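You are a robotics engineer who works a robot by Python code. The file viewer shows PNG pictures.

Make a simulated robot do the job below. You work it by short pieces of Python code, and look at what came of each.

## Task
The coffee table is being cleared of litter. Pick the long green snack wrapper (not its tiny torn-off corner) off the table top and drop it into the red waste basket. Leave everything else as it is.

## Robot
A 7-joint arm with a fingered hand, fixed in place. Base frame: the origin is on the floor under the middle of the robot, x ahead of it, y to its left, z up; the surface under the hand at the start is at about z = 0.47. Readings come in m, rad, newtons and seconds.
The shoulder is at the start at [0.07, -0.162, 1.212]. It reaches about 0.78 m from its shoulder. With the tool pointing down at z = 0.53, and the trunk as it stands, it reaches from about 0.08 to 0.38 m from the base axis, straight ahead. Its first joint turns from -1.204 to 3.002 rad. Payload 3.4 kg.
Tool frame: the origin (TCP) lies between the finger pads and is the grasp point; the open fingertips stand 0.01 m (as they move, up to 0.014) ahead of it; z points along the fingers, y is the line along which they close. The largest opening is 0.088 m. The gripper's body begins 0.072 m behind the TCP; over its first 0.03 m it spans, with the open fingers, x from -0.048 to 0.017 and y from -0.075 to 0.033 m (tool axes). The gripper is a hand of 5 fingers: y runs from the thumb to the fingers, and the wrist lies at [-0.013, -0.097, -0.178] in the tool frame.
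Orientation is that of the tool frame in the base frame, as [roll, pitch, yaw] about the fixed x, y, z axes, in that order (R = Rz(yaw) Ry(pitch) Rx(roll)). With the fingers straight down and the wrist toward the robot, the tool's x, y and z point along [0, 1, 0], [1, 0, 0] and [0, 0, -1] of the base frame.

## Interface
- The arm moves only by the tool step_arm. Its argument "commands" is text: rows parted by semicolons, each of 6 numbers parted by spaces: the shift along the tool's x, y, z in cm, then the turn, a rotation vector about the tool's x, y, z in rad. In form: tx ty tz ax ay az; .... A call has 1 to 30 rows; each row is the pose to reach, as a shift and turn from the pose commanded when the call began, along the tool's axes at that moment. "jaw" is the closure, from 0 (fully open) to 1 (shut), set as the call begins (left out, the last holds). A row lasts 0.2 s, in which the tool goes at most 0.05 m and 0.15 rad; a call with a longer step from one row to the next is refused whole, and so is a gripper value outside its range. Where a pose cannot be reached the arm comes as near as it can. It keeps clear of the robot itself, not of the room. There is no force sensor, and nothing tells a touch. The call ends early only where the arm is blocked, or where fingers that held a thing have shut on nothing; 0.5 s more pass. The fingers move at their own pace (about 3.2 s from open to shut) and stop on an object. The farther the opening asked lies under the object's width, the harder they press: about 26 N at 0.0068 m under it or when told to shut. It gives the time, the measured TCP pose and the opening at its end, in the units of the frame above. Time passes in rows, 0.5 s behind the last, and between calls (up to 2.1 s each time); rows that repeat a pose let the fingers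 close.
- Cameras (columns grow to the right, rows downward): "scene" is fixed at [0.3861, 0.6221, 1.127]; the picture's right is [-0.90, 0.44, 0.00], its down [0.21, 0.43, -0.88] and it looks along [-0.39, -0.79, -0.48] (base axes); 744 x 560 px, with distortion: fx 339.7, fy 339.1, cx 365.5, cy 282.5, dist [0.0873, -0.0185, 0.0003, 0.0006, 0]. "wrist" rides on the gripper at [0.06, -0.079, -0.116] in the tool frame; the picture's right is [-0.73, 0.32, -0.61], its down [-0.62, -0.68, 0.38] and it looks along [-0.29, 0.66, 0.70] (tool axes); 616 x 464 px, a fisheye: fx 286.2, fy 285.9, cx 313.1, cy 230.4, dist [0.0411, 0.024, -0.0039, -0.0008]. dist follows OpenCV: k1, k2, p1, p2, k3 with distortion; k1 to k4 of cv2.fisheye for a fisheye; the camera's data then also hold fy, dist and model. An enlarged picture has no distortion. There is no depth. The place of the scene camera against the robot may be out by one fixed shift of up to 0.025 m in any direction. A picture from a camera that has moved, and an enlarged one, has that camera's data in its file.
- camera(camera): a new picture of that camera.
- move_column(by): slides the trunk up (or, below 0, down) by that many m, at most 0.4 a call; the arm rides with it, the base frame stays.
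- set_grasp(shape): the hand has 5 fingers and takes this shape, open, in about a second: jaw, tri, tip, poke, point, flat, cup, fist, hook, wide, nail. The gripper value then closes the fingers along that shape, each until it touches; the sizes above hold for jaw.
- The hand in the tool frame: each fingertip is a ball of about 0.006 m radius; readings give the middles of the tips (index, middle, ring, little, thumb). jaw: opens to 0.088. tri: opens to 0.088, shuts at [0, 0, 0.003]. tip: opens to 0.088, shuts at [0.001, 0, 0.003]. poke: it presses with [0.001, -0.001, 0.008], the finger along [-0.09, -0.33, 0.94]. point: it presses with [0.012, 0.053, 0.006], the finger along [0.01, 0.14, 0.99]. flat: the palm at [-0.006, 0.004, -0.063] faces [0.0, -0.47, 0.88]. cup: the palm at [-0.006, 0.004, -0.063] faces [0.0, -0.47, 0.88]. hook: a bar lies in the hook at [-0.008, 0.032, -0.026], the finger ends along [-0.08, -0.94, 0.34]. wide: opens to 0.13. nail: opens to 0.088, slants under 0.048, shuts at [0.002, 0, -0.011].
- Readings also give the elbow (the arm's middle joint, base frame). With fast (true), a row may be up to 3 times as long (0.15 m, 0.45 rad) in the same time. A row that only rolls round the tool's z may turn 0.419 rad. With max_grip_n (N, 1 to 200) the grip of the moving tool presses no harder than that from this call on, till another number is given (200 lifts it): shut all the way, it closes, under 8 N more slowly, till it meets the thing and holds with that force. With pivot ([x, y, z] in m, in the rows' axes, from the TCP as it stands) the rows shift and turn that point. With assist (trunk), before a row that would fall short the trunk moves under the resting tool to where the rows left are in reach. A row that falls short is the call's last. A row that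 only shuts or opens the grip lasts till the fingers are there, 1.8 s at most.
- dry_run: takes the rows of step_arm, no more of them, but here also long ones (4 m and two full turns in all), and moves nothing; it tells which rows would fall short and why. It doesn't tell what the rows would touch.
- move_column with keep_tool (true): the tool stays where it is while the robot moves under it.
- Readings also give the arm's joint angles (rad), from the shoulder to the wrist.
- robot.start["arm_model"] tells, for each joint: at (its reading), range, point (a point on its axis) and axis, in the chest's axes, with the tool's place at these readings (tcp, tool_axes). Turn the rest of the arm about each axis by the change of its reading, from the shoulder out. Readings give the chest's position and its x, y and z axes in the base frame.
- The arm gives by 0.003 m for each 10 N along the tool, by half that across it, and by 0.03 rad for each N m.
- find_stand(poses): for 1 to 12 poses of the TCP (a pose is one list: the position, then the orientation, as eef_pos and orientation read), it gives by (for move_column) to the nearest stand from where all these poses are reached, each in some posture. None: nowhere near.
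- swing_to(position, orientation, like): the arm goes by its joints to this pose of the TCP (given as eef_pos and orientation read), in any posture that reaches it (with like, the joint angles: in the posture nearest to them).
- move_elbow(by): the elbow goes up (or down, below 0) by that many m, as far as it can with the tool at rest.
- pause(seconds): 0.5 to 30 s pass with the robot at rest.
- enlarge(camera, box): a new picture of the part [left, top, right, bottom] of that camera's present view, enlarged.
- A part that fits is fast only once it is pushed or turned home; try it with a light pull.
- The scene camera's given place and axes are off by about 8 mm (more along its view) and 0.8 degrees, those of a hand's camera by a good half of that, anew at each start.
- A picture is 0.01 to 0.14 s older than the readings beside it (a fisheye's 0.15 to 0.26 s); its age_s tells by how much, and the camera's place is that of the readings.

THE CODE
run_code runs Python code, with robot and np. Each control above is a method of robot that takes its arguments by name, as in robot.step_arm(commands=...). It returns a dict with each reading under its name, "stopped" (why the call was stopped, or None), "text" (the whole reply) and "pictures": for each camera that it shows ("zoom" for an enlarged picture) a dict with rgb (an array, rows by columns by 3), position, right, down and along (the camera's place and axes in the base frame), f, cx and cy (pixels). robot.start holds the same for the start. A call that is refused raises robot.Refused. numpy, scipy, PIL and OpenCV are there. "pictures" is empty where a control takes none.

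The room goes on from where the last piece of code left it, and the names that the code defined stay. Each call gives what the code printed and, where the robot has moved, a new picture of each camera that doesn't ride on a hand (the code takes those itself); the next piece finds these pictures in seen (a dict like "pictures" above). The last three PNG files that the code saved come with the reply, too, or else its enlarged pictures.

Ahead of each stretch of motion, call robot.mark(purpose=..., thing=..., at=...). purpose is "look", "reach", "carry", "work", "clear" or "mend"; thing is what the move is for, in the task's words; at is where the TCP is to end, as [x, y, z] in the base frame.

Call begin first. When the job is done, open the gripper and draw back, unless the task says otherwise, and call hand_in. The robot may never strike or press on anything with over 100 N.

Request:
begin()

```text
The code runs in /workdir/runs/start0.
clock: 0.0
eef_pos: [0.2294, -0.3225, 0.884]
orientation: [-3.141, 0.0, 1.575]
finger_gap: 0.0877
shape: jaw
fingertips: [[0.0048, 0.0489, 0.0023], [-0.0094, 0.0505, 0.003], [-0.0231, 0.0506, 0.0001], [-0.0367, 0.0475, -0.0159], [0.0003, -0.0495, -0.0004]]
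joint angles: [-1.152, 0.719, 0.667, 2.512, 0.688, -0.873, 0.339]
elbow: [-0.1253, -0.3772, 1.1017]
trunk travel left (down, up): [-0.698, 0.242]
chest position: [-0.0011, -0.0028, 1.212]
chest axes: [[1.0, 0.0002, 0.0009], [-0.0002, 1.0, 0.0021], [-0.0009, -0.0021, 1.0]]
at 0 s; pictures: scene
```

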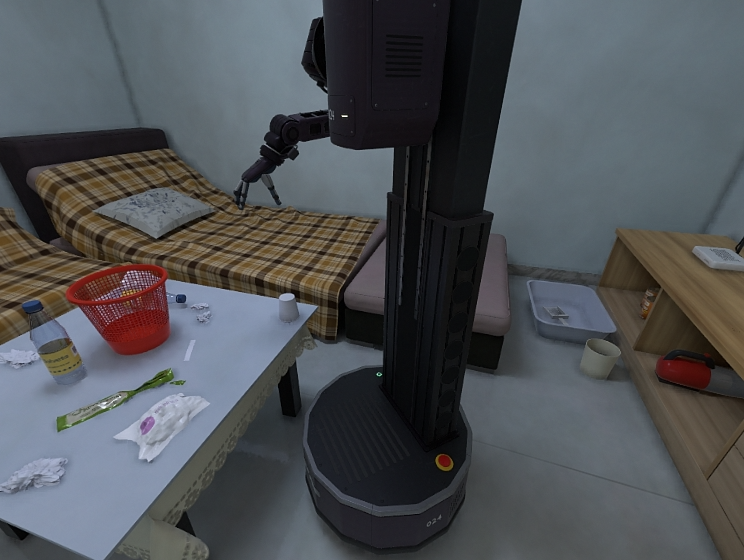

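```python
from PIL import Image
s=robot.start
print(s.keys())
print(s['arm_model'])
print({k:v for k,v in s['pictures']['scene'].items() if k!='rgb'})
w=robot.camera(camera='wrist')
print({k:v for k,v in w['pictures']['wrist'].items() if k!='rgb'})
Image.fromarray(w['pictures']['wrist']['rgb']).save('w0.png')
z=robot.enlarge(camera='scene',box=[30,330,230,480])
print({k:v for k,v in z['pictures']['zoom'].items() if k!='rgb'})
Image.fromarray(z['pictures']['zoom']['rgb']).save('z0.png')
z1=robot.enlarge(camera='scene',box=[20,230,240,395])
Image.fromarray(z1['pictures']['zoom']['rgb']).save('z1.png')
print(z1['pictures']['zoom']['rgb'].shape)
```

```text
dict_keys(['stopped', 'text', 'clock', 'eef_pos', 'orientation', 'finger_gap', 'shape', 'fingertips', 'joint angles', 'elbow', 'trunk travel left (down, up)', 'chest position', 'chest axes', 'pictures', 'arm_model'])
{'at': [-1.15262, 0.7189, 0.66689, 2.51101, 0.68766, -0.87319, 0.33894], 'range': [[-1.15192, 2.96706], [-0.40143, 2.56563], [-2.56563, 2.56563], [0.03491, 2.51327], [-2.86234, 2.86234], [-1.41372, 1.41372], [-3.00197, 3.00197]], 'point': [[0.0711, -0.0926, 0.0001], [0.0711, -0.1591, 0.0003], [0.0073, -0.2202, -0.0279], [-0.1217, -0.3761, -0.1093], [-0.0369, -0.3764, -0.1338], [0.134, -0.3308, -0.1481], [0.167, -0.3308, -0.1921]], 'axis': [[0.0, -1.0, 0.0021], [-0.4053, 0.0019, 0.9142], [-0.688, -0.6592, -0.3036], [0.2224, -0.5897, 0.7764], [0.963, 0.2573, -0.0804], [0.2686, -0.9416, 0.2032], [0.6007, -0.0012, -0.7994]], 'slides': [False, False, False, False, False, False, False], 'tcp': [0.2306, -0.3185, -0.3261], 'tool_axes': [[-0.0029, 1.0, -0.0037], [1.0, 0.0029, -0.0013], [-0.0013, -0.0037, -1.0]]}
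{'position': array([0.3861, 0.6221, 1.127 ]), 'right': array([-0.8958,  0.4444,  0.    ]), 'down': array([ 0.2125,  0.4283, -0.8783]), 'along': array([-0.3904, -0.7868, -0.4781]), 'f': 339.7, 'cx': 365.5, 'cy': 282.5, 'fy': 339.1, 'dist': array([ 0.0873, -0.0185,  0.0003,  0.0006,  0.    ]), 'model': 'radial', 'age_s': 0.034}
{'position': array([ 0.1514, -0.262 ,  1.0018]), 'right': array([ 0.3258, -0.7246,  0.6073]), 'down': array([-0.6781, -0.6267, -0.384 ]), 'along': array([ 0.6587, -0.2866, -0.6956]), 'f': 286.2, 'cx': 313.1, 'cy': 230.4, 'fy': 285.9, 'dist': array([ 0.0411,  0.024 , -0.0039, -0.0008]), 'model': 'fisheye', 'age_s': 0.217}
{'position': array([0.3861, 0.6221, 1.127 ]), 'right': array([-0.8958,  0.4444,  0.    ]), 'down': array([ 0.2125,  0.4283, -0.8783]), 'along': array([-0.3904, -0.7868, -0.4781]), 'f': 1312.0, 'cx': 1235.2, 'cy': -173.0, 'age_s': 0.034}
(564, 744, 3)
at 0 s; pictures: w0.png, z0.png, z1.png
```

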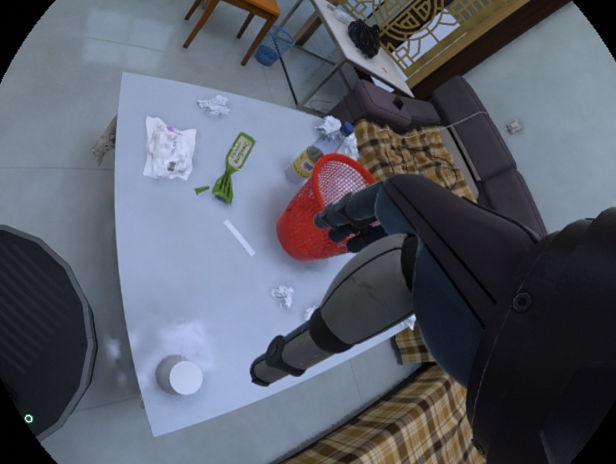

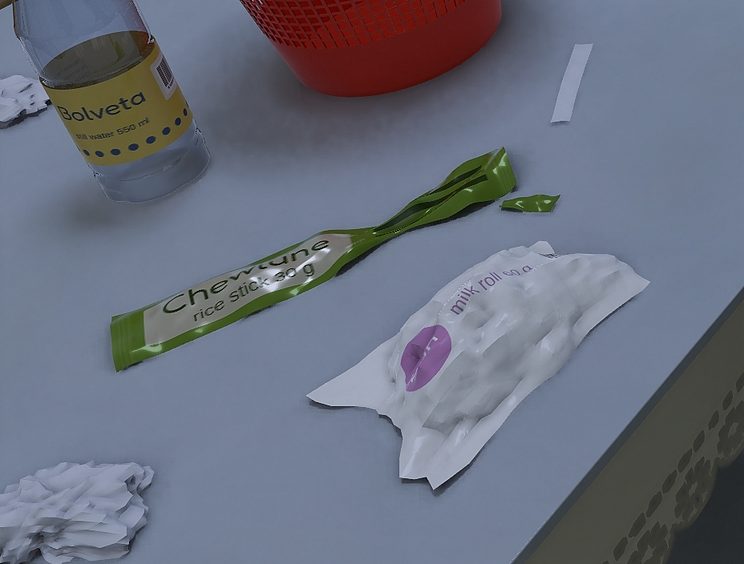

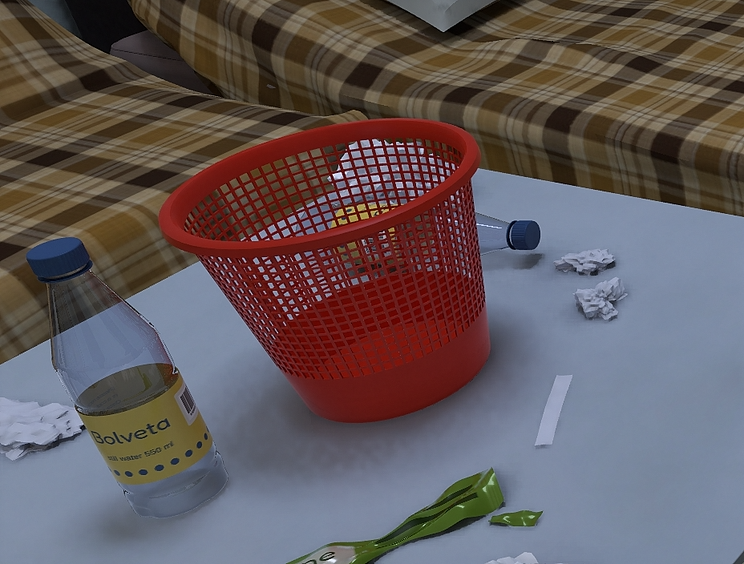

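```python
import cv2
from scipy.spatial.transform import Rotation as Rot
Z0=z['pictures']['zoom']; Z1=z1['pictures']['zoom']; W0=w['pictures']['wrist']; S0=s['pictures']['scene']
zw=robot.enlarge(camera='wrist',box=[160,115,290,225])['pictures']['zoom']
print({k:v for k,v in zw.items() if k!='rgb'})
Image.fromarray(zw['rgb']).save('zw.png')
zw1=robot.enlarge(camera='wrist',box=[210,130,400,280])['pictures']['zoom']
Image.fromarray(zw1['rgb']).save('zw1.png')
Z2=robot.enlarge(camera='scene',box=[50,350,190,445])['pictures']['zoom']
Image.fromarray(Z2['rgb']).save('z2.png')
def ray(P,uv):
    u,v=uv
    if 'dist' in P:
        K=np.array([[P['f'],0,P['cx']],[0,P['fy'],P['cy']],[0,0,1]])
        pt=np.array([[[u,v]]],float)
        if P['model']=='fisheye': x,y=cv2.fisheye.undistortPoints(pt,K,np.array(P['dist']))[0,0]
        else: x,y=cv2.undistortPoints(pt,K,np.array(P['dist']))[0,0]
    else:
        x=(u-P['cx'])/P['f'];y=(v-P['cy'])/P['f']
    d=x*np.array(P['right'])+y*np.array(P['down'])+np.array(P['along'])
    return np.array(P['position']),d/np.linalg.norm(d)
def onz(P,uv,z):
    o,d=ray(P,uv);return o+d*(z-o[2])/d[2]
def tri(*obs):
    A=np.zeros((3,3));b=np.zeros(3);rs=[]
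    for P,uv in obs:
        o,d=ray(P,uv);M=np.eye(3)-np.outer(d,d);A+=M;b+=M@o;rs.append((o,M))
    p=np.linalg.solve(A,b)
    return p.round(4),[round(float(np.linalg.norm(M@(p-o))),4) for o,M in rs]
def proj(P,p):
    d=np.array(p)-P['position'];c=np.array([d@P['right'],d@P['down'],d@P['along']])
    if 'dist' in P:
        K=np.array([[P['f'],0,P['cx']],[0,P['fy'],P['cy']],[0,0,1]])
        if P['model']=='fisheye': return cv2.fisheye.projectPoints(c.reshape(1,1,3),np.zeros(3),np.zeros(3),K,np.array(P['dist']))[0][0,0]
        return cv2.projectPoints(c.reshape(1,1,3),np.zeros(3),np.zeros(3),K,np.array(P['dist']))[0][0,0]
    return np.array([P['cx']+P['f']*c[0]/c[2],P['cy']+P['f']*c[1]/c[2]])
```

```text
{'position': array([ 0.1514, -0.262 ,  1.0018]), 'right': array([ 0.3258, -0.7246,  0.6073]), 'down': array([-0.6781, -0.6267, -0.384 ]), 'along': array([ 0.6587, -0.2866, -0.6956]), 'f': 1154.7, 'cx': 709.2, 'cy': 586.2, 'age_s': 0.217}
at 0 s; pictures: zw.png, zw1.png, z2.png
```

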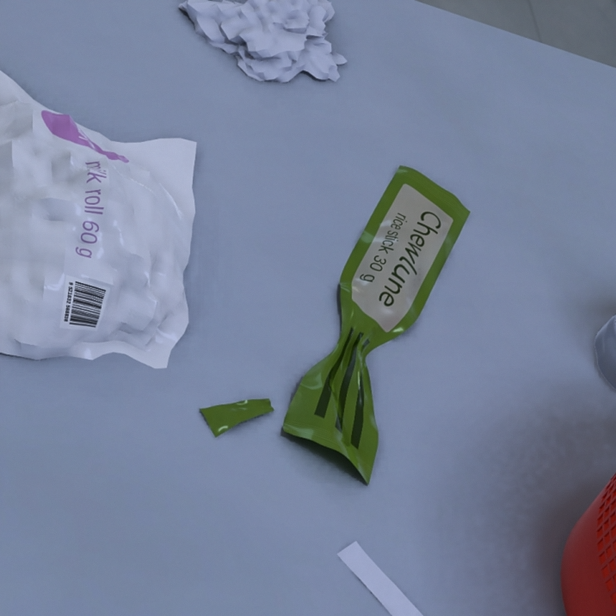

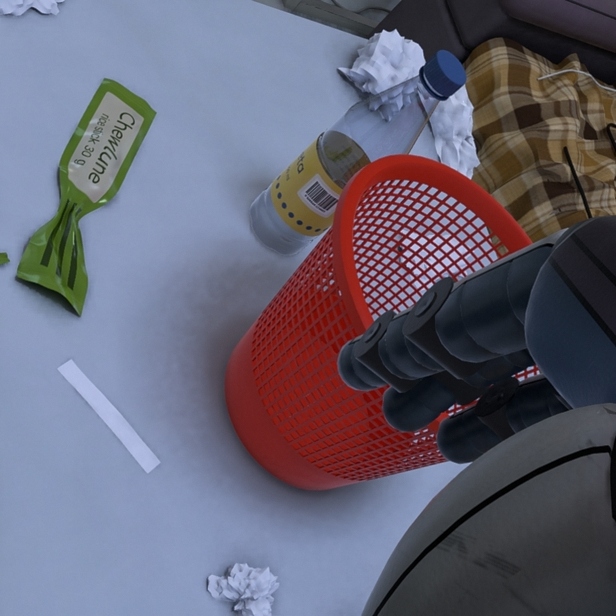

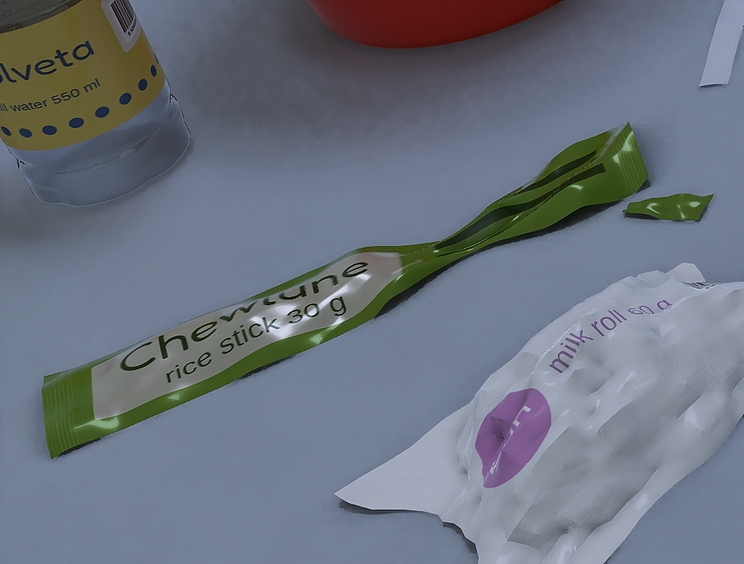

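```python
pairs={'wA':((Z2,(51,459)),(zw,(401,166))),'wB':((Z2,(43,376)),(zw,(470,212))),'wC':((Z2,(629,122)),(zw,(367,485))),'wD':((Z2,(648,184)),(zw,(282,431))),
'milk':((Z2,(335,494)),(zw,(197,141))),'t1':((Z2,(714,195)),(zw,(216,436))),'t2':((Z2,(700,220)),(zw,(199,409))),
's1':((Z1,(535,446)),(zw1,(71,360))),'s2':((Z1,(553,444)),(zw1,(58,369))),'s3':((Z1,(556,375)),(zw1,(160,463))),'s4':((Z1,(573,375)),(zw1,(148,473))),
'cap':((Z1,(55,250)),(zw1,(450,68))),'neck':((Z2,(437,252)),(zw,(355,342))),'C':((Z2,(140,357)),(zw,(430,221))),'e':((Z2,(355,270)),(zw,(387,297))),'g':((Z2,(338,308)),(zw,(367,277))),
'tablecorner':((S0,(318,306)),(W0,(154,436))),'cup':((S0,(287,297)),(W0,(185,378)))}
for k,v in pairs.items(): print(k,*tri(*v), onz(*v[0],0.47).round(3), onz(*v[1],0.47).round(3))
```

```text
wA [ 0.7549 -0.1602  0.4649] [0.0059, 0.0059] [ 0.746 -0.148  0.47 ] [ 0.758 -0.162  0.47 ]
wB [ 0.7656 -0.2097  0.467 ] [0.0055, 0.0055] [ 0.758 -0.199  0.47 ] [ 0.77  -0.211  0.47 ]
wC [ 0.5433 -0.2717  0.4651] [0.0037, 0.0037] [ 0.539 -0.261  0.47 ] [ 0.544 -0.273  0.47 ]
wD [ 0.5356 -0.2205  0.4653] [0.0038, 0.0038] [ 0.531 -0.211  0.47 ] [ 0.537 -0.222  0.47 ]
milk [ 0.6477 -0.082   0.4715] [0.0055, 0.0055] [ 0.643 -0.078  0.47 ] [ 0.656 -0.082  0.47 ]
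t1 [ 0.508  -0.1992  0.4647] [0.0035, 0.0035] [ 0.504 -0.189  0.47 ] [ 0.509 -0.201  0.47 ]
t2 [ 0.5144 -0.1843  0.465 ] [0.0035, 0.0035] [ 0.51  -0.175  0.47 ] [ 0.515 -0.186  0.47 ]
s1 [ 0.5111 -0.2863  0.4634] [0.003, 0.003] [ 0.507 -0.274  0.47 ] [ 0.51  -0.287  0.47 ]
s2 [ 0.498  -0.2831  0.4632] [0.0035, 0.0035] [ 0.494 -0.27   0.47 ] [ 0.498 -0.284  0.47 ]
s3 [ 0.4898 -0.3816  0.4631] [0.0019, 0.0019] [ 0.487 -0.369  0.47 ] [ 0.488 -0.381  0.47 ]
s4 [ 0.477  -0.378   0.4616] [0.0028, 0.0028] [ 0.474 -0.362  0.47 ] [ 0.475 -0.377  0.47 ]
cap [ 0.7656 -0.355   0.6924] [0.0065, 0.0065] [ 0.948 -0.833  0.47 ] [ 1.232 -0.428  0.47 ]
neck [ 0.6204 -0.2157  0.464 ] [0.0021, 0.0021] [ 0.616 -0.206  0.47 ] [ 0.618 -0.217  0.47 ]
C [ 0.7282 -0.1972  0.4718] [0.0051, 0.0051] [ 0.724 -0.194  0.47 ] [ 0.737 -0.198  0.47 ]
e [ 0.6515 -0.211   0.4735] [0.0051, 0.0051] [ 0.648 -0.21   0.47 ] [ 0.662 -0.212  0.47 ]
g [ 0.6577 -0.1947  0.4687] [0.0051, 0.0051] [ 0.652 -0.188  0.47 ] [ 0.663 -0.196  0.47 ]
tablecorner [ 0.0753 -0.3881  0.4624] [0.0016, 0.0016] [ 0.08  -0.377  0.47 ] [ 0.075 -0.386  0.47 ]
cup [ 0.185  -0.369   0.5398] [0.0016, 0.0016] [ 0.163 -0.488  0.47 ] [ 0.188 -0.385  0.47 ]
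at 0 s; pictures: none, as the robot has not moved
```

```python
from scipy.optimize import least_squares
rimZ1=[(160,218),(175,192),(210,167),(260,143),(320,126),(380,118),(430,120),(465,131),(480,152)]
rimZw=[(335,220),(347,185),(372,162),(405,154),(440,163),(480,187),(510,215),(530,240)]
def circ(c,r,n=720):
    t=np.linspace(0,2*np.pi,n);return np.c_[c[0]+r*np.cos(t),c[1]+r*np.sin(t),np.full(n,c[2])]
def res(x,obs):
    C=circ(x[:3],x[3],3000);out=[]
    for P,uv in obs:
        p=onz(P,uv,x[2]);out.append(np.hypot(*(p[:2]-x[:2]))-x[3])
    return out
obs=[(Z1,u) for u in rimZ1+[(175,242),(215,253),(270,252),(340,237),(400,217),(450,190),(474,170)]]+[(zw1,u) for u in rimZw+[(335,260),(345,300)]]
r=least_squares(res,[0.63,-0.42,0.65,0.11],args=(obs,));print(r.x,np.round(r.fun,3))
obs=[(Z1,u) for u in [(320,415),(360,421),(410,414),(450,398),(480,375)]]+[(zw1,u) for u in [(226,390),(235,430),(260,465),(290,485),(320,490)]]
r2=least_squares(lambda x:res([x[0],x[1],0.466,x[2]],obs),[0.63,-0.42,0.08]);print(r2.x,np.round(r2.fun,3))
a=robot.enlarge(camera='scene',box=[100,362,185,422])['pictures']['zoom'];Image.fromarray(a['rgb']).save('a.png')
b=robot.enlarge(camera='wrist',box=[190,128,270,208])['pictures']['zoom'];Image.fromarray(b['rgb']).save('b.png')
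c=robot.enlarge(camera='scene',box=[210,90,350,220])['pictures']['zoom'];Image.fromarray(c['rgb']).save('c.png')
```

```text
[ 0.62077775 -0.45537482  0.66062676  0.11618033] [-0.009 -0.011 -0.01  -0.004 -0.001  0.    -0.001 -0.     0.003 -0.005
  0.001  0.005  0.003  0.005  0.004  0.006 -0.006 -0.006 -0.004  0.001
  0.005  0.009  0.012  0.013 -0.006 -0.006]
[ 0.6161394  -0.45072759  0.07452593] [-0.002 -0.     0.005  0.008  0.006 -0.01  -0.007 -0.003  0.     0.003]
at 0 s; pictures: a.png, b.png, c.png
```

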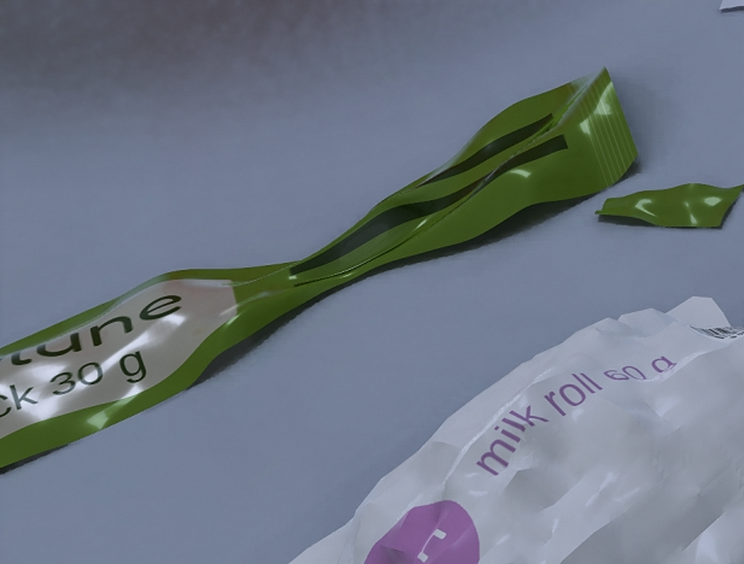

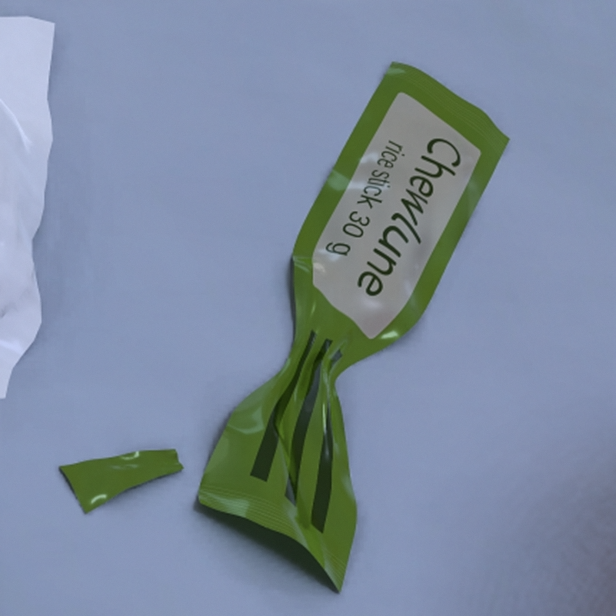

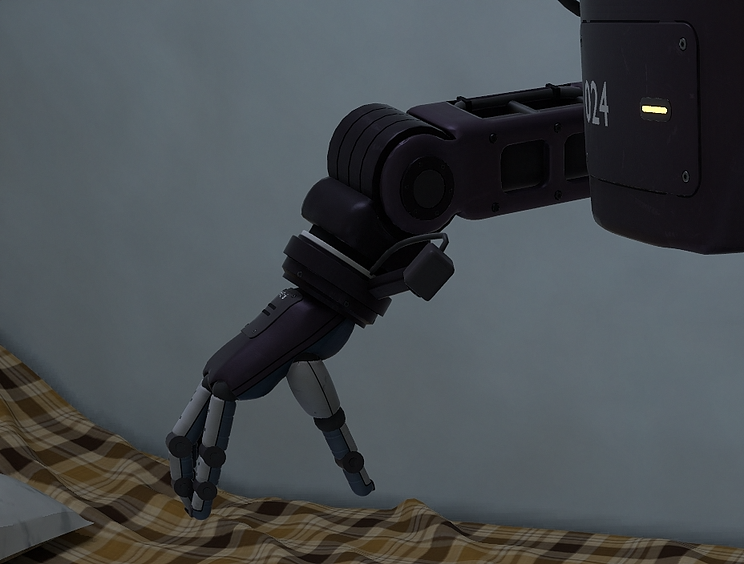

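```python
def Rdown(ang,tilt=0):
    x=np.array([np.cos(ang),np.sin(ang),0]);zz=np.array([0,0,-1.]);y=np.cross(zz,x)
    return np.c_[x,y,zz]@Rot.from_rotvec([0,tilt,0]).as_matrix()
def rpy(R): return Rot.from_matrix(R).as_euler('xyz').tolist()
def RR(o): return Rot.from_euler('xyz',o).as_matrix()
for uv in [(290,355),(337,378),(297,320),(360,358),(270,385),(340,405),(293,258),(415,322),(228,412),(353,480)]:
    print(uv,onz(b,uv,0.468).round(4))
ang=np.radians(17)
Rg=Rdown(ang);print(Rg,Rdown(ang,0.7))
poses=[[0.615,-0.217,0.475]+rpy(Rg),[0.615,-0.217,0.60]+rpy(Rg),[0.61,-0.25,0.78]+rpy(Rg),[0.60,-0.455,0.78]+rpy(Rg),[0.60,-0.455,0.72]+rpy(Rdown(ang,0.7))]
for p in poses: print(robot.find_stand(poses=[p])['text'])
print(robot.find_stand(poses=poses))
```

```text
(290, 355) [ 0.6113 -0.2098  0.468 ]
(337, 378) [ 0.6172 -0.226   0.468 ]
(297, 320) [ 0.6257 -0.2034  0.468 ]
(360, 358) [ 0.6312 -0.227   0.468 ]
(270, 385) [ 0.5954 -0.2121  0.468 ]
(340, 405) [ 0.6086 -0.2328  0.468 ]
(293, 258) [ 0.6467 -0.1878  0.468 ]
(415, 322) [ 0.6621 -0.2321  0.468 ]
(228, 412) [ 0.5749 -0.2087  0.468 ]
(353, 480) [ 0.5866 -0.2525  0.468 ]
[[ 0.95630476  0.2923717   0.        ]
 [ 0.2923717  -0.95630476  0.        ]
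 [ 0.          0.         -1.        ]] [[ 0.73142222  0.2923717   0.61606844]
 [ 0.22361821 -0.95630476  0.18835102]
 [ 0.64421769  0.         -0.76484219]]
by: -0.5
by: -0.4
by: -0.2
by: -0.2
by: -0.3
{'stopped': None, 'text': 'by: None', 'by': None, 'pictures': {}}
at 0 s; pictures: scene
```

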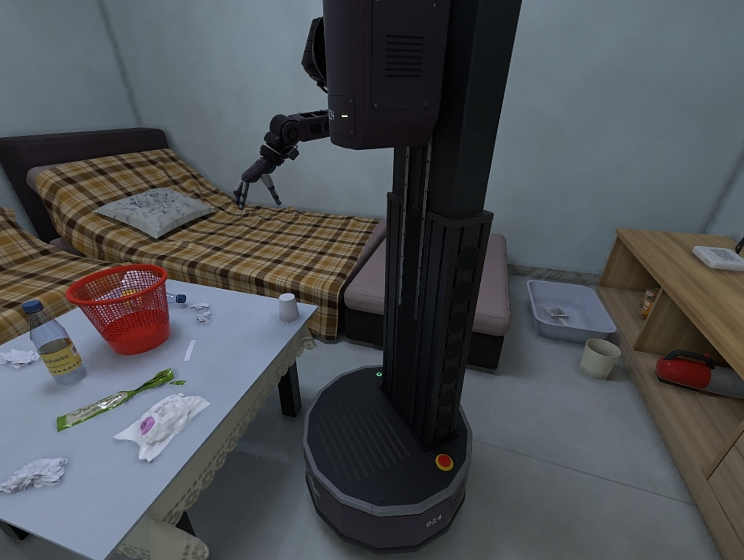

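```python
M=s['arm_model'];q0=np.array(M['at']);rng=np.array(M['range']);PT=np.array(M['point']);AX=np.array(M['axis']);AX/=np.linalg.norm(AX,axis=1)[:,None]
T0=np.array(M['tool_axes']).T;tcp0=np.array(M['tcp'])
CA=np.array(s['chest axes']).T
def fk(q,h):
    R=np.eye(3);t=np.zeros(3);pts=[]
    for i in range(7):
        pts.append(R@PT[i]+t)
        Ri=Rot.from_rotvec(AX[i]*(q[i]-q0[i])).as_matrix()
        t=R@(PT[i]-Ri@PT[i])+t;R=R@Ri
    c=np.array([-0.0011,-0.0028,h])
    return CA@(R@tcp0+t)+c,CA@R@T0,np.array(pts)@CA.T+c
def ik(p,R,h,qi,wreg=0.002):
    def f(q):
        pp,Rr,_=fk(q,h)
        return np.r_[pp-p,0.3*Rot.from_matrix(Rr@R.T).as_rotvec(),wreg*(q-qi)]
    r=least_squares(f,np.clip(qi,rng[:,0]+1e-3,rng[:,1]-1e-3),bounds=(rng[:,0],rng[:,1]))
    return r.x,np.linalg.norm(r.fun[:6])
np.set_printoptions(precision=3,suppress=True,linewidth=160)
print(fk(q0,1.212))
for tilt in [0,0.2,0.35,0.5]:
  for h in [1.05,0.95,0.9,0.85,0.81,0.75,0.71]:
    q,e=ik(np.array([0.615,-0.217,0.475]),Rdown(ang,tilt),h,np.array([0.5,0.3,0.3,1.0,0,-0.5,0]))
    pts=fk(q,h)[2]
    print(tilt,h,round(e,4),q,pts[3],pts[5])
for uv in [(318,306),(130,545),(150,278)]: print(onz(S0,uv,0.466))
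for uv in [(154,436),(122,72)]: print(onz(W0,uv,0.466))
```

```text
(array([ 0.23 , -0.321,  0.885]), array([[-0.003,  1.   , -0.   ],
       [ 1.   ,  0.003, -0.002],
       [-0.002, -0.   , -1.   ]]), array([[ 0.07 , -0.095,  1.212],
       [ 0.07 , -0.162,  1.212],
       [ 0.006, -0.223,  1.184],
       [-0.123, -0.379,  1.102],
       [-0.038, -0.379,  1.077],
       [ 0.133, -0.333,  1.063],
       [ 0.166, -0.333,  1.019]]))
0 1.05 0.0635 [ 0.797 -0.028 -0.133  0.202 -0.689 -0.904  1.79 ] [ 0.311 -0.149  0.854] [ 0.514 -0.139  0.689]
0 0.95 0.0121 [ 0.942 -0.044 -0.127  0.205 -0.633 -1.086  1.672] [ 0.336 -0.145  0.791] [ 0.562 -0.13   0.658]
0 0.9 0.0001 [ 0.851 -0.075  0.046  0.577 -0.733 -1.301  1.45 ] [ 0.321 -0.14   0.718] [ 0.575 -0.128  0.653]
0 0.85 0.0 [ 0.819 -0.164  0.238  0.854 -0.89  -1.414  1.232] [ 0.312 -0.118  0.661] [ 0.575 -0.128  0.653]
0 0.81 0.0001 [ 0.867 -0.279  0.456  0.986 -1.09  -1.414  1.068] [ 0.316 -0.089  0.635] [ 0.575 -0.128  0.653]
0 0.75 0.0001 [ 0.987 -0.4    0.663  1.111 -1.288 -1.414  0.897] [ 0.326 -0.058  0.608] [ 0.575 -0.128  0.653]
0 0.71 0.0145 [ 1.101 -0.401  0.752  1.07  -1.364 -1.414  0.855] [ 0.34  -0.059  0.596] [ 0.586 -0.136  0.648]
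0.2 1.05 0.0446 [ 0.762 -0.013 -0.16   0.203 -0.736 -0.757  1.969] [ 0.304 -0.153  0.846] [ 0.502 -0.146  0.674]
0.2 0.95 0.0001 [ 0.718 -0.073  0.102  0.616 -0.785 -1.042  1.6  ] [ 0.294 -0.142  0.736] [ 0.541 -0.138  0.647]
0.2 0.9 0.0001 [ 0.663 -0.148  0.223  0.932 -0.82  -1.185  1.369] [ 0.281 -0.123  0.675] [ 0.541 -0.138  0.647]
0.2 0.85 0.0 [ 0.671 -0.199  0.267  1.122 -0.837 -1.304  1.217] [ 0.281 -0.108  0.629] [ 0.541 -0.138  0.647]
0.2 0.81 0.0 [ 0.701 -0.226  0.28   1.231 -0.851 -1.395  1.123] [ 0.286 -0.1    0.596] [ 0.541 -0.138  0.647]
0.2 0.75 0.0 [ 0.818 -0.361  0.466  1.342 -1.021 -1.414  0.928] [ 0.302 -0.065  0.568] [ 0.541 -0.138  0.647]
0.2 0.71 0.0087 [ 0.913 -0.401  0.55   1.358 -1.096 -1.414  0.847] [ 0.315 -0.055  0.552] [ 0.545 -0.142  0.642]
0.35 1.05 0.034 [ 0.729 -0.002 -0.187  0.203 -0.815 -0.646  2.15 ] [ 0.297 -0.156  0.838] [ 0.489 -0.151  0.66 ]
0.35 0.95 0.0001 [ 0.596 -0.128  0.246  0.824 -0.852 -0.919  1.558] [ 0.265 -0.129  0.711] [ 0.517 -0.146  0.638]
0.35 0.9 0.0001 [ 0.577 -0.212  0.339  1.082 -0.844 -1.036  1.335] [ 0.258 -0.106  0.66 ] [ 0.517 -0.146  0.638]
0.35 0.85 0.0 [ 0.597 -0.266  0.368  1.259 -0.839 -1.154  1.187] [ 0.261 -0.091  0.616] [ 0.517 -0.146  0.638]
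0.35 0.81 0.0 [ 0.631 -0.293  0.371  1.364 -0.84  -1.25   1.098] [ 0.268 -0.083  0.584] [ 0.517 -0.146  0.638]
0.35 0.75 0.0 [ 0.705 -0.312  0.357  1.476 -0.852 -1.394  0.995] [ 0.283 -0.076  0.541] [ 0.517 -0.146  0.638]
0.35 0.71 0.0 [ 0.802 -0.39   0.454  1.523 -0.945 -1.414  0.881] [ 0.297 -0.056  0.526] [ 0.517 -0.146  0.638]
0.5 1.05 0.0273 [ 0.692  0.014 -0.251  0.205 -0.926 -0.546  2.4  ] [ 0.289 -0.159  0.83 ] [ 0.474 -0.156  0.644]
0.5 0.95 0.0001 [ 0.524 -0.194  0.398  0.938 -0.906 -0.738  1.532] [ 0.246 -0.113  0.699] [ 0.495 -0.153  0.625]
0.5 0.9 0.0001 [ 0.527 -0.294  0.489  1.181 -0.853 -0.841  1.282] [ 0.242 -0.085  0.654] [ 0.495 -0.153  0.625]
0.5 0.85 0.0 [ 0.551 -0.347  0.496  1.356 -0.818 -0.969  1.137] [ 0.246 -0.07   0.612] [ 0.495 -0.153  0.625]
0.5 0.81 0.0 [ 0.582 -0.369  0.479  1.464 -0.806 -1.077  1.058] [ 0.252 -0.063  0.579] [ 0.495 -0.153  0.625]
0.5 0.75 0.0 [ 0.651 -0.382  0.443  1.582 -0.809 -1.241  0.972] [ 0.267 -0.058  0.534] [ 0.495 -0.153  0.625]
0.5 0.71 0.0 [ 0.712 -0.38   0.418  1.634 -0.82  -1.346  0.927] [ 0.28  -0.058  0.507] [ 0.495 -0.153  0.625]
[ 0.079 -0.383  0.466]
[0.592 0.169 0.466]
[ 0.611 -0.888  0.466]
[ 0.074 -0.387  0.466]
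[0.641 0.177 0.466]
at 0 s; pictures: none, as the robot has not moved
```

```python
cur={'p':np.array(s['eef_pos']),'R':RR(s['orientation'])}
def rows_for(poses):
    out=[]
    for p,R in poses:
        d=cur['R'].T@(np.array(p)-cur['p'])*100;rv=Rot.from_matrix(cur['R'].T@R).as_rotvec()
        out.append(' '.join(f'{v:.4f}' for v in np.r_[d,rv]))
    return '; '.join(out)
def line(p1,R1,n,ease=True,p0=None,R0=None):
    p0=cur['p'] if p0 is None else p0;R0=cur['R'] if R0 is None else R0
    rv=Rot.from_matrix(R0.T@R1).as_rotvec();out=[]
    for i in range(1,n+1):
        t=i/n
        if ease: t=0.5*t+0.5*(3*t*t-2*t**3)
        out.append((p0+(np.array(p1)-p0)*t,R0@Rot.from_rotvec(rv*t).as_matrix()))
    return out
def go(poses,**kw):
    r=robot.step_arm(commands=rows_for(poses),**kw)
    cur['p'],cur['R']=np.array(poses[-1][0]),poses[-1][1]
    print(r['text']);return r
Rg=Rdown(ang,0.15)
path=line([0.60,-0.222,0.90],Rg,12)
print(robot.dry_run(commands=rows_for(path))['text'])
path2=path+line([0.615,-0.217,0.785],Rg,4,p0=path[-1][0],R0=Rg)
print(robot.dry_run(commands=rows_for(path2))['text'])
```

```text
every row is in reach
fingertips at the last pose, as now bent (base frame): [[0.62, -0.267, 0.9], [0.607, -0.272, 0.896], [0.593, -0.276, 0.897], [0.578, -0.278, 0.911], [0.586, -0.173, 0.9]]
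every row is in reach
fingertips at the last pose, as now bent (base frame): [[0.635, -0.262, 0.785], [0.622, -0.267, 0.781], [0.608, -0.271, 0.782], [0.593, -0.273, 0.796], [0.601, -0.168, 0.785]]
at 0 s; pictures: scene
```

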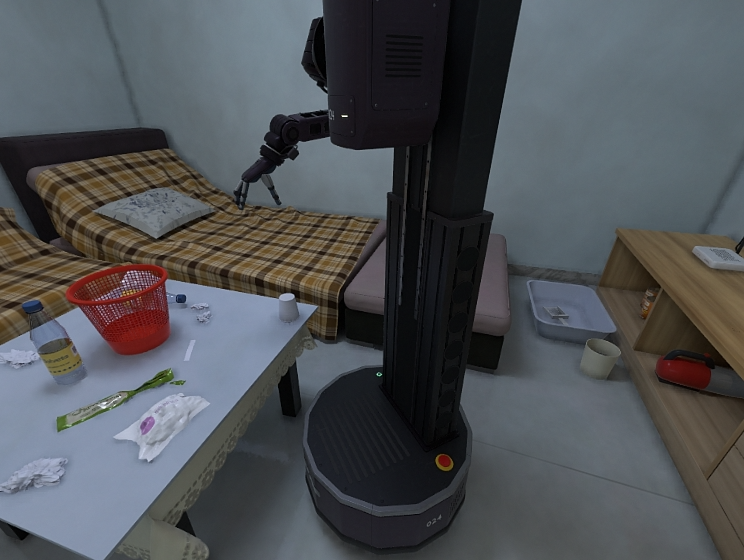

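```python
robot.mark(purpose='reach',thing='long green snack wrapper',at=[0.612,-0.217,0.57])
r=go(line([0.612,-0.217,0.88],Rg,12))
W1=robot.camera(camera='wrist')['pictures']['wrist'];Image.fromarray(W1['rgb']).save('w1.png')
print(proj(W1,[0.615,-0.217,0.47]))
```

```text
clock: 4.2
eef_pos: [0.6108, -0.2192, 0.8811]
orientation: [3.139, -0.151, 0.295]
finger_gap: 0.0877
shape: jaw
fingertips: [[0.0048, 0.0489, 0.0023], [-0.0094, 0.0505, 0.003], [-0.0231, 0.0506, 0.0001], [-0.0367, 0.0475, -0.0159], [0.0003, -0.0495, -0.0004]]
joint angles: [1.52, 0.442, -2.093, 1.225, 1.059, -1.311, 2.347]
elbow: [0.3587, -0.2747, 1.1812]
joints allow a turn about the tool's z of: [0.698, -2.793]
trunk travel left (down, up): [-0.698, 0.242]
chest position: [0.0024, -0.0034, 1.2112]
chest axes: [[1.0, 0.0, -0.0012], [0.0, 1.0, 0.0015], [0.0012, -0.0015, 1.0]]
[196.298 356.349]
at 4 s; pictures: scene, w1.png
```

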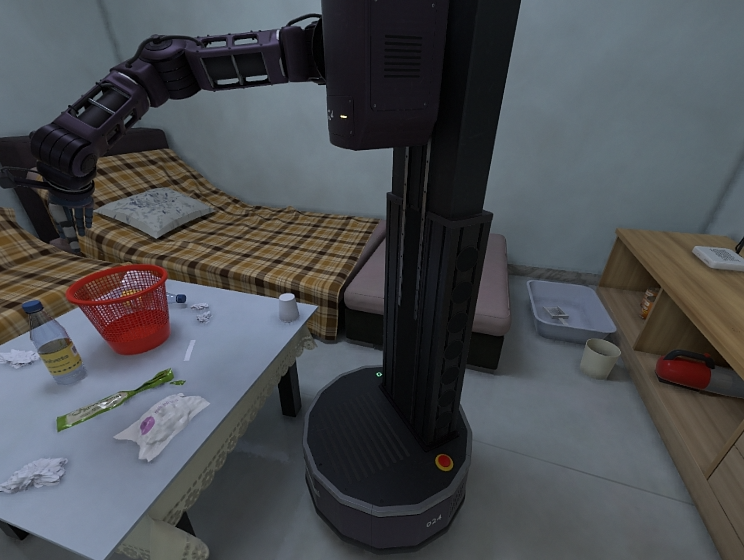

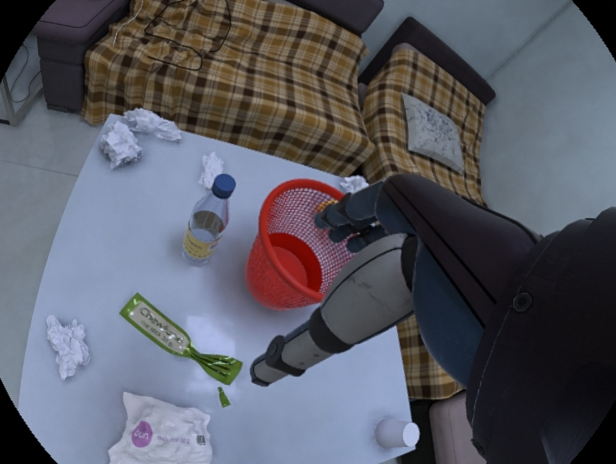

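```python
A1=robot.enlarge(camera='wrist',box=[110,275,255,415])['pictures']['zoom'];Image.fromarray(A1['rgb']).save('A1.png')
B1=robot.enlarge(camera='wrist',box=[225,165,385,325])['pictures']['zoom']
r=robot.move_column(by=-0.31);print(r['text'])
cur['p']=cur['p']+[0,0,-0.31]
W2=robot.camera(camera='wrist')['pictures']['wrist'];Image.fromarray(W2['rgb']).save('w2.png')
Image.fromarray(B1['rgb']).save('B1.png')
print(proj(W2,[0.615,-0.217,0.47]))
```

```text
clock: 8.6
eef_pos: [0.6105, -0.218, 0.5736]
orientation: [3.139, -0.151, 0.295]
finger_gap: 0.0877
shape: jaw
fingertips: [[0.0048, 0.0489, 0.0023], [-0.0094, 0.0505, 0.003], [-0.0231, 0.0506, 0.0001], [-0.0367, 0.0475, -0.0159], [0.0003, -0.0495, -0.0004]]
joint angles: [1.522, 0.443, -2.094, 1.23, 1.059, -1.312, 2.349]
elbow: [0.3607, -0.2715, 0.8765]
trunk travel left (down, up): [-0.388, 0.552]
chest position: [0.0014, -0.0011, 0.9038]
chest axes: [[1.0, 0.0, -0.0011], [0.0, 1.0, 0.0014], [0.0011, -0.0014, 1.0]]
[246.313 321.011]
at 9 s; pictures: scene, A1.png, w2.png, B1.png
```

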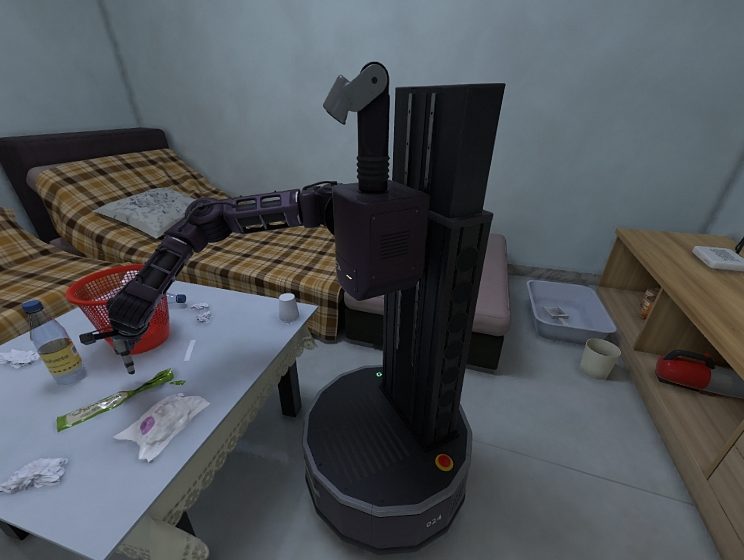

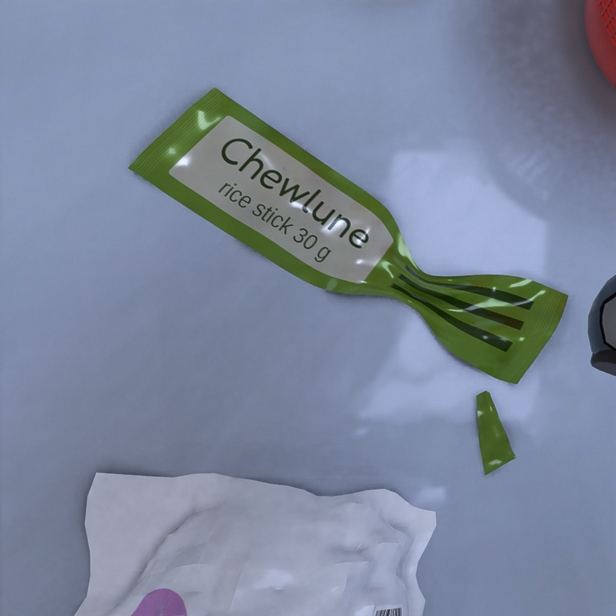

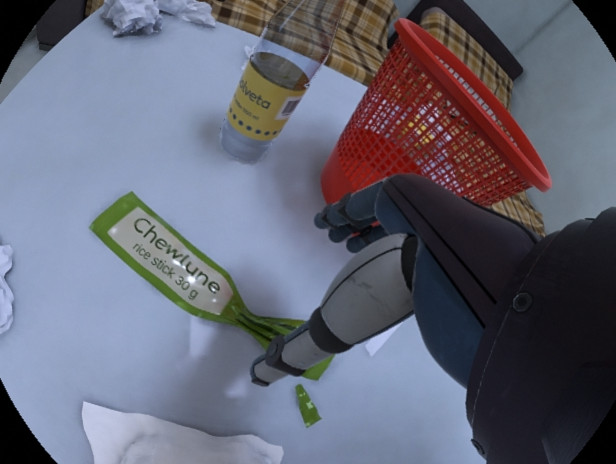

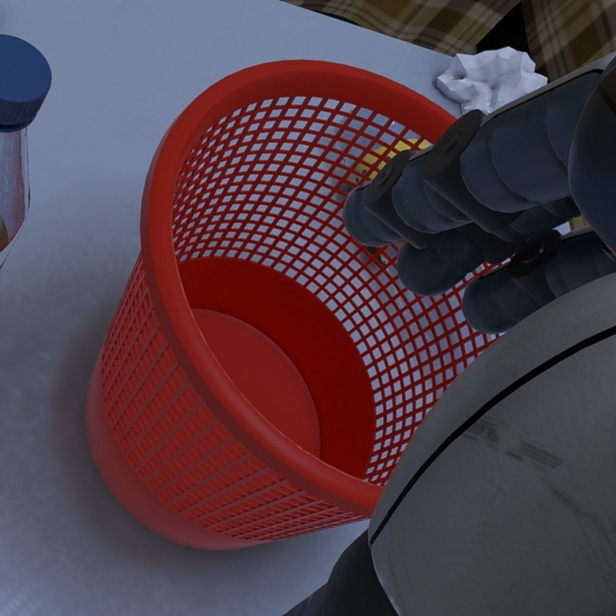

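```python
r2_=r
A2=robot.enlarge(camera='wrist',box=[80,180,340,440])['pictures']['zoom'];Image.fromarray(A2['rgb']).save('A2.png')
N2=robot.enlarge(camera='wrist',box=[195,265,305,375])['pictures']['zoom'];Image.fromarray(N2['rgb']).save('N2.png')
F2=robot.enlarge(camera='wrist',box=[220,190,420,400])['pictures']['zoom']
im=F2['rgb'].copy()
Rm=RR(r['orientation']);pm=np.array(r['eef_pos'])
for t in r['fingertips']:
    P=pm+Rm@t;uv=proj(F2,P);dist=(P-F2['position'])@F2['along']
    cv2.circle(im,tuple(int(round(v)) for v in uv),int(F2['f']*0.006/dist),(255,255,0),1)
Image.fromarray(im).save('F2.png')
```

```text
at 9 s; pictures: A2.png, N2.png, F2.png
```

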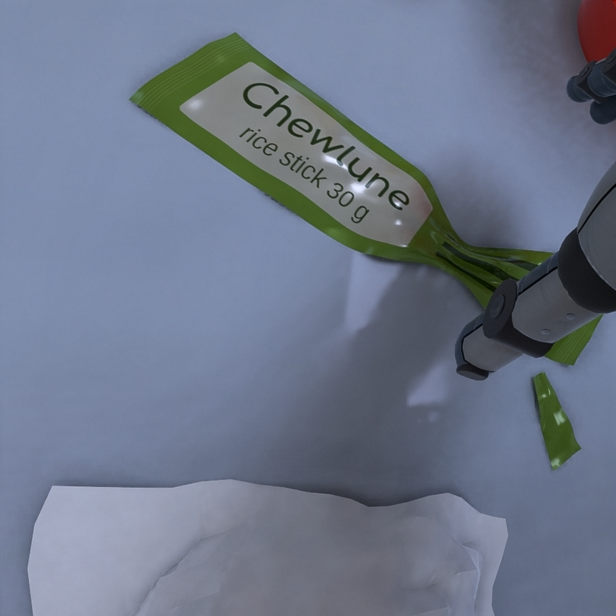

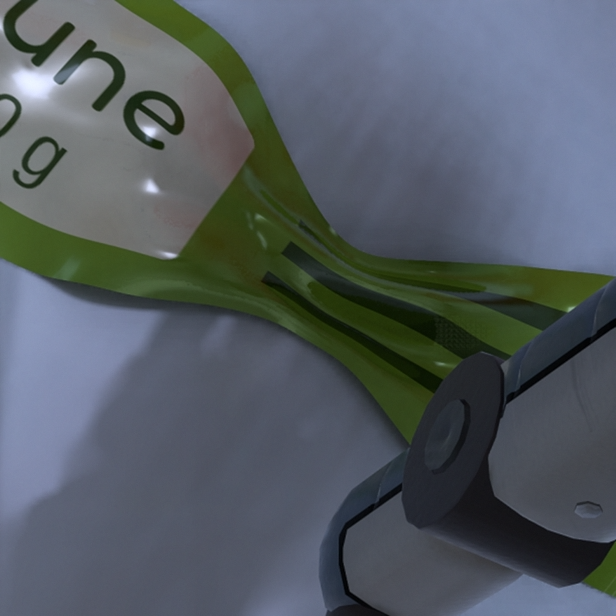

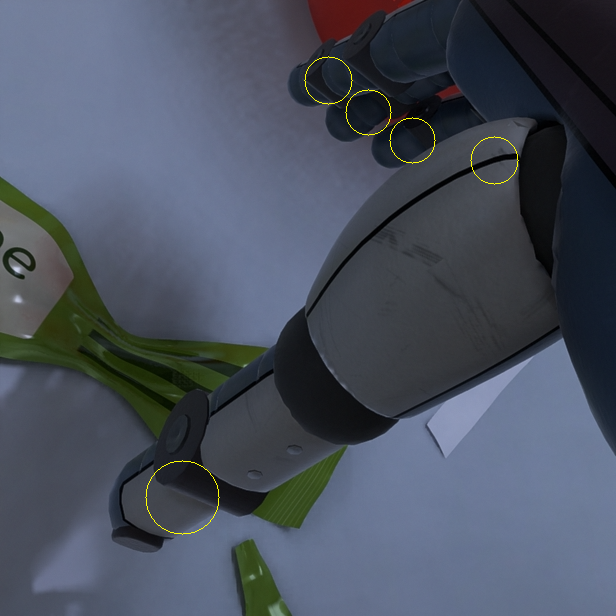

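```python
G1=robot.enlarge(camera='wrist',box=[300,190,380,270])['pictures']['zoom']
G2=robot.enlarge(camera='wrist',box=[235,325,315,405])['pictures']['zoom']
G3=robot.enlarge(camera='scene',box=[90,325,190,405])['pictures']['zoom']
for n,G in [('G1',G1),('G2',G2),('G3',G3)]:
    im=(255*(G['rgb']/255.)**0.6).astype(np.uint8)
    for t in r['fingertips']:
        P=pm+Rm@t;uv=proj(G,P);dist=(P-G['position'])@G['along']
        print(n,uv,G['f']*0.006/dist)
        cv2.circle(im,tuple(int(round(v)) for v in uv),int(G['f']*0.006/dist),(255,255,0),1)
    Image.fromarray(im).save(n+'.png')
```

```text
G1 [224.065 225.527] 71.11325088636421
G1 [340.02  320.359] 68.9726880949462
G1 [471.047 403.973] 68.24364892334961
G1 [712.173 462.198] 71.7525452007094
G1 [-205.018 1449.899] 110.78542452861807
G2 [ 668.739 -654.1  ] 56.60869607066146
G2 [ 761.044 -578.611] 54.90473138096979
G2 [ 865.346 -512.051] 54.32439007503702
G2 [1057.291 -465.702] 57.11759725418769
G2 [327.174 320.544] 88.18916795438291
G3 [209.213 157.856] 16.911414987066994
G3 [255.539 144.965] 16.70395246861854
G3 [298.764 126.281] 16.551309299338598
G3 [338.258  81.209] 16.533430139006988
G3 [294.25  286.254] 18.187994362668555
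at 9 s; pictures: G1.png, G2.png, G3.png
```

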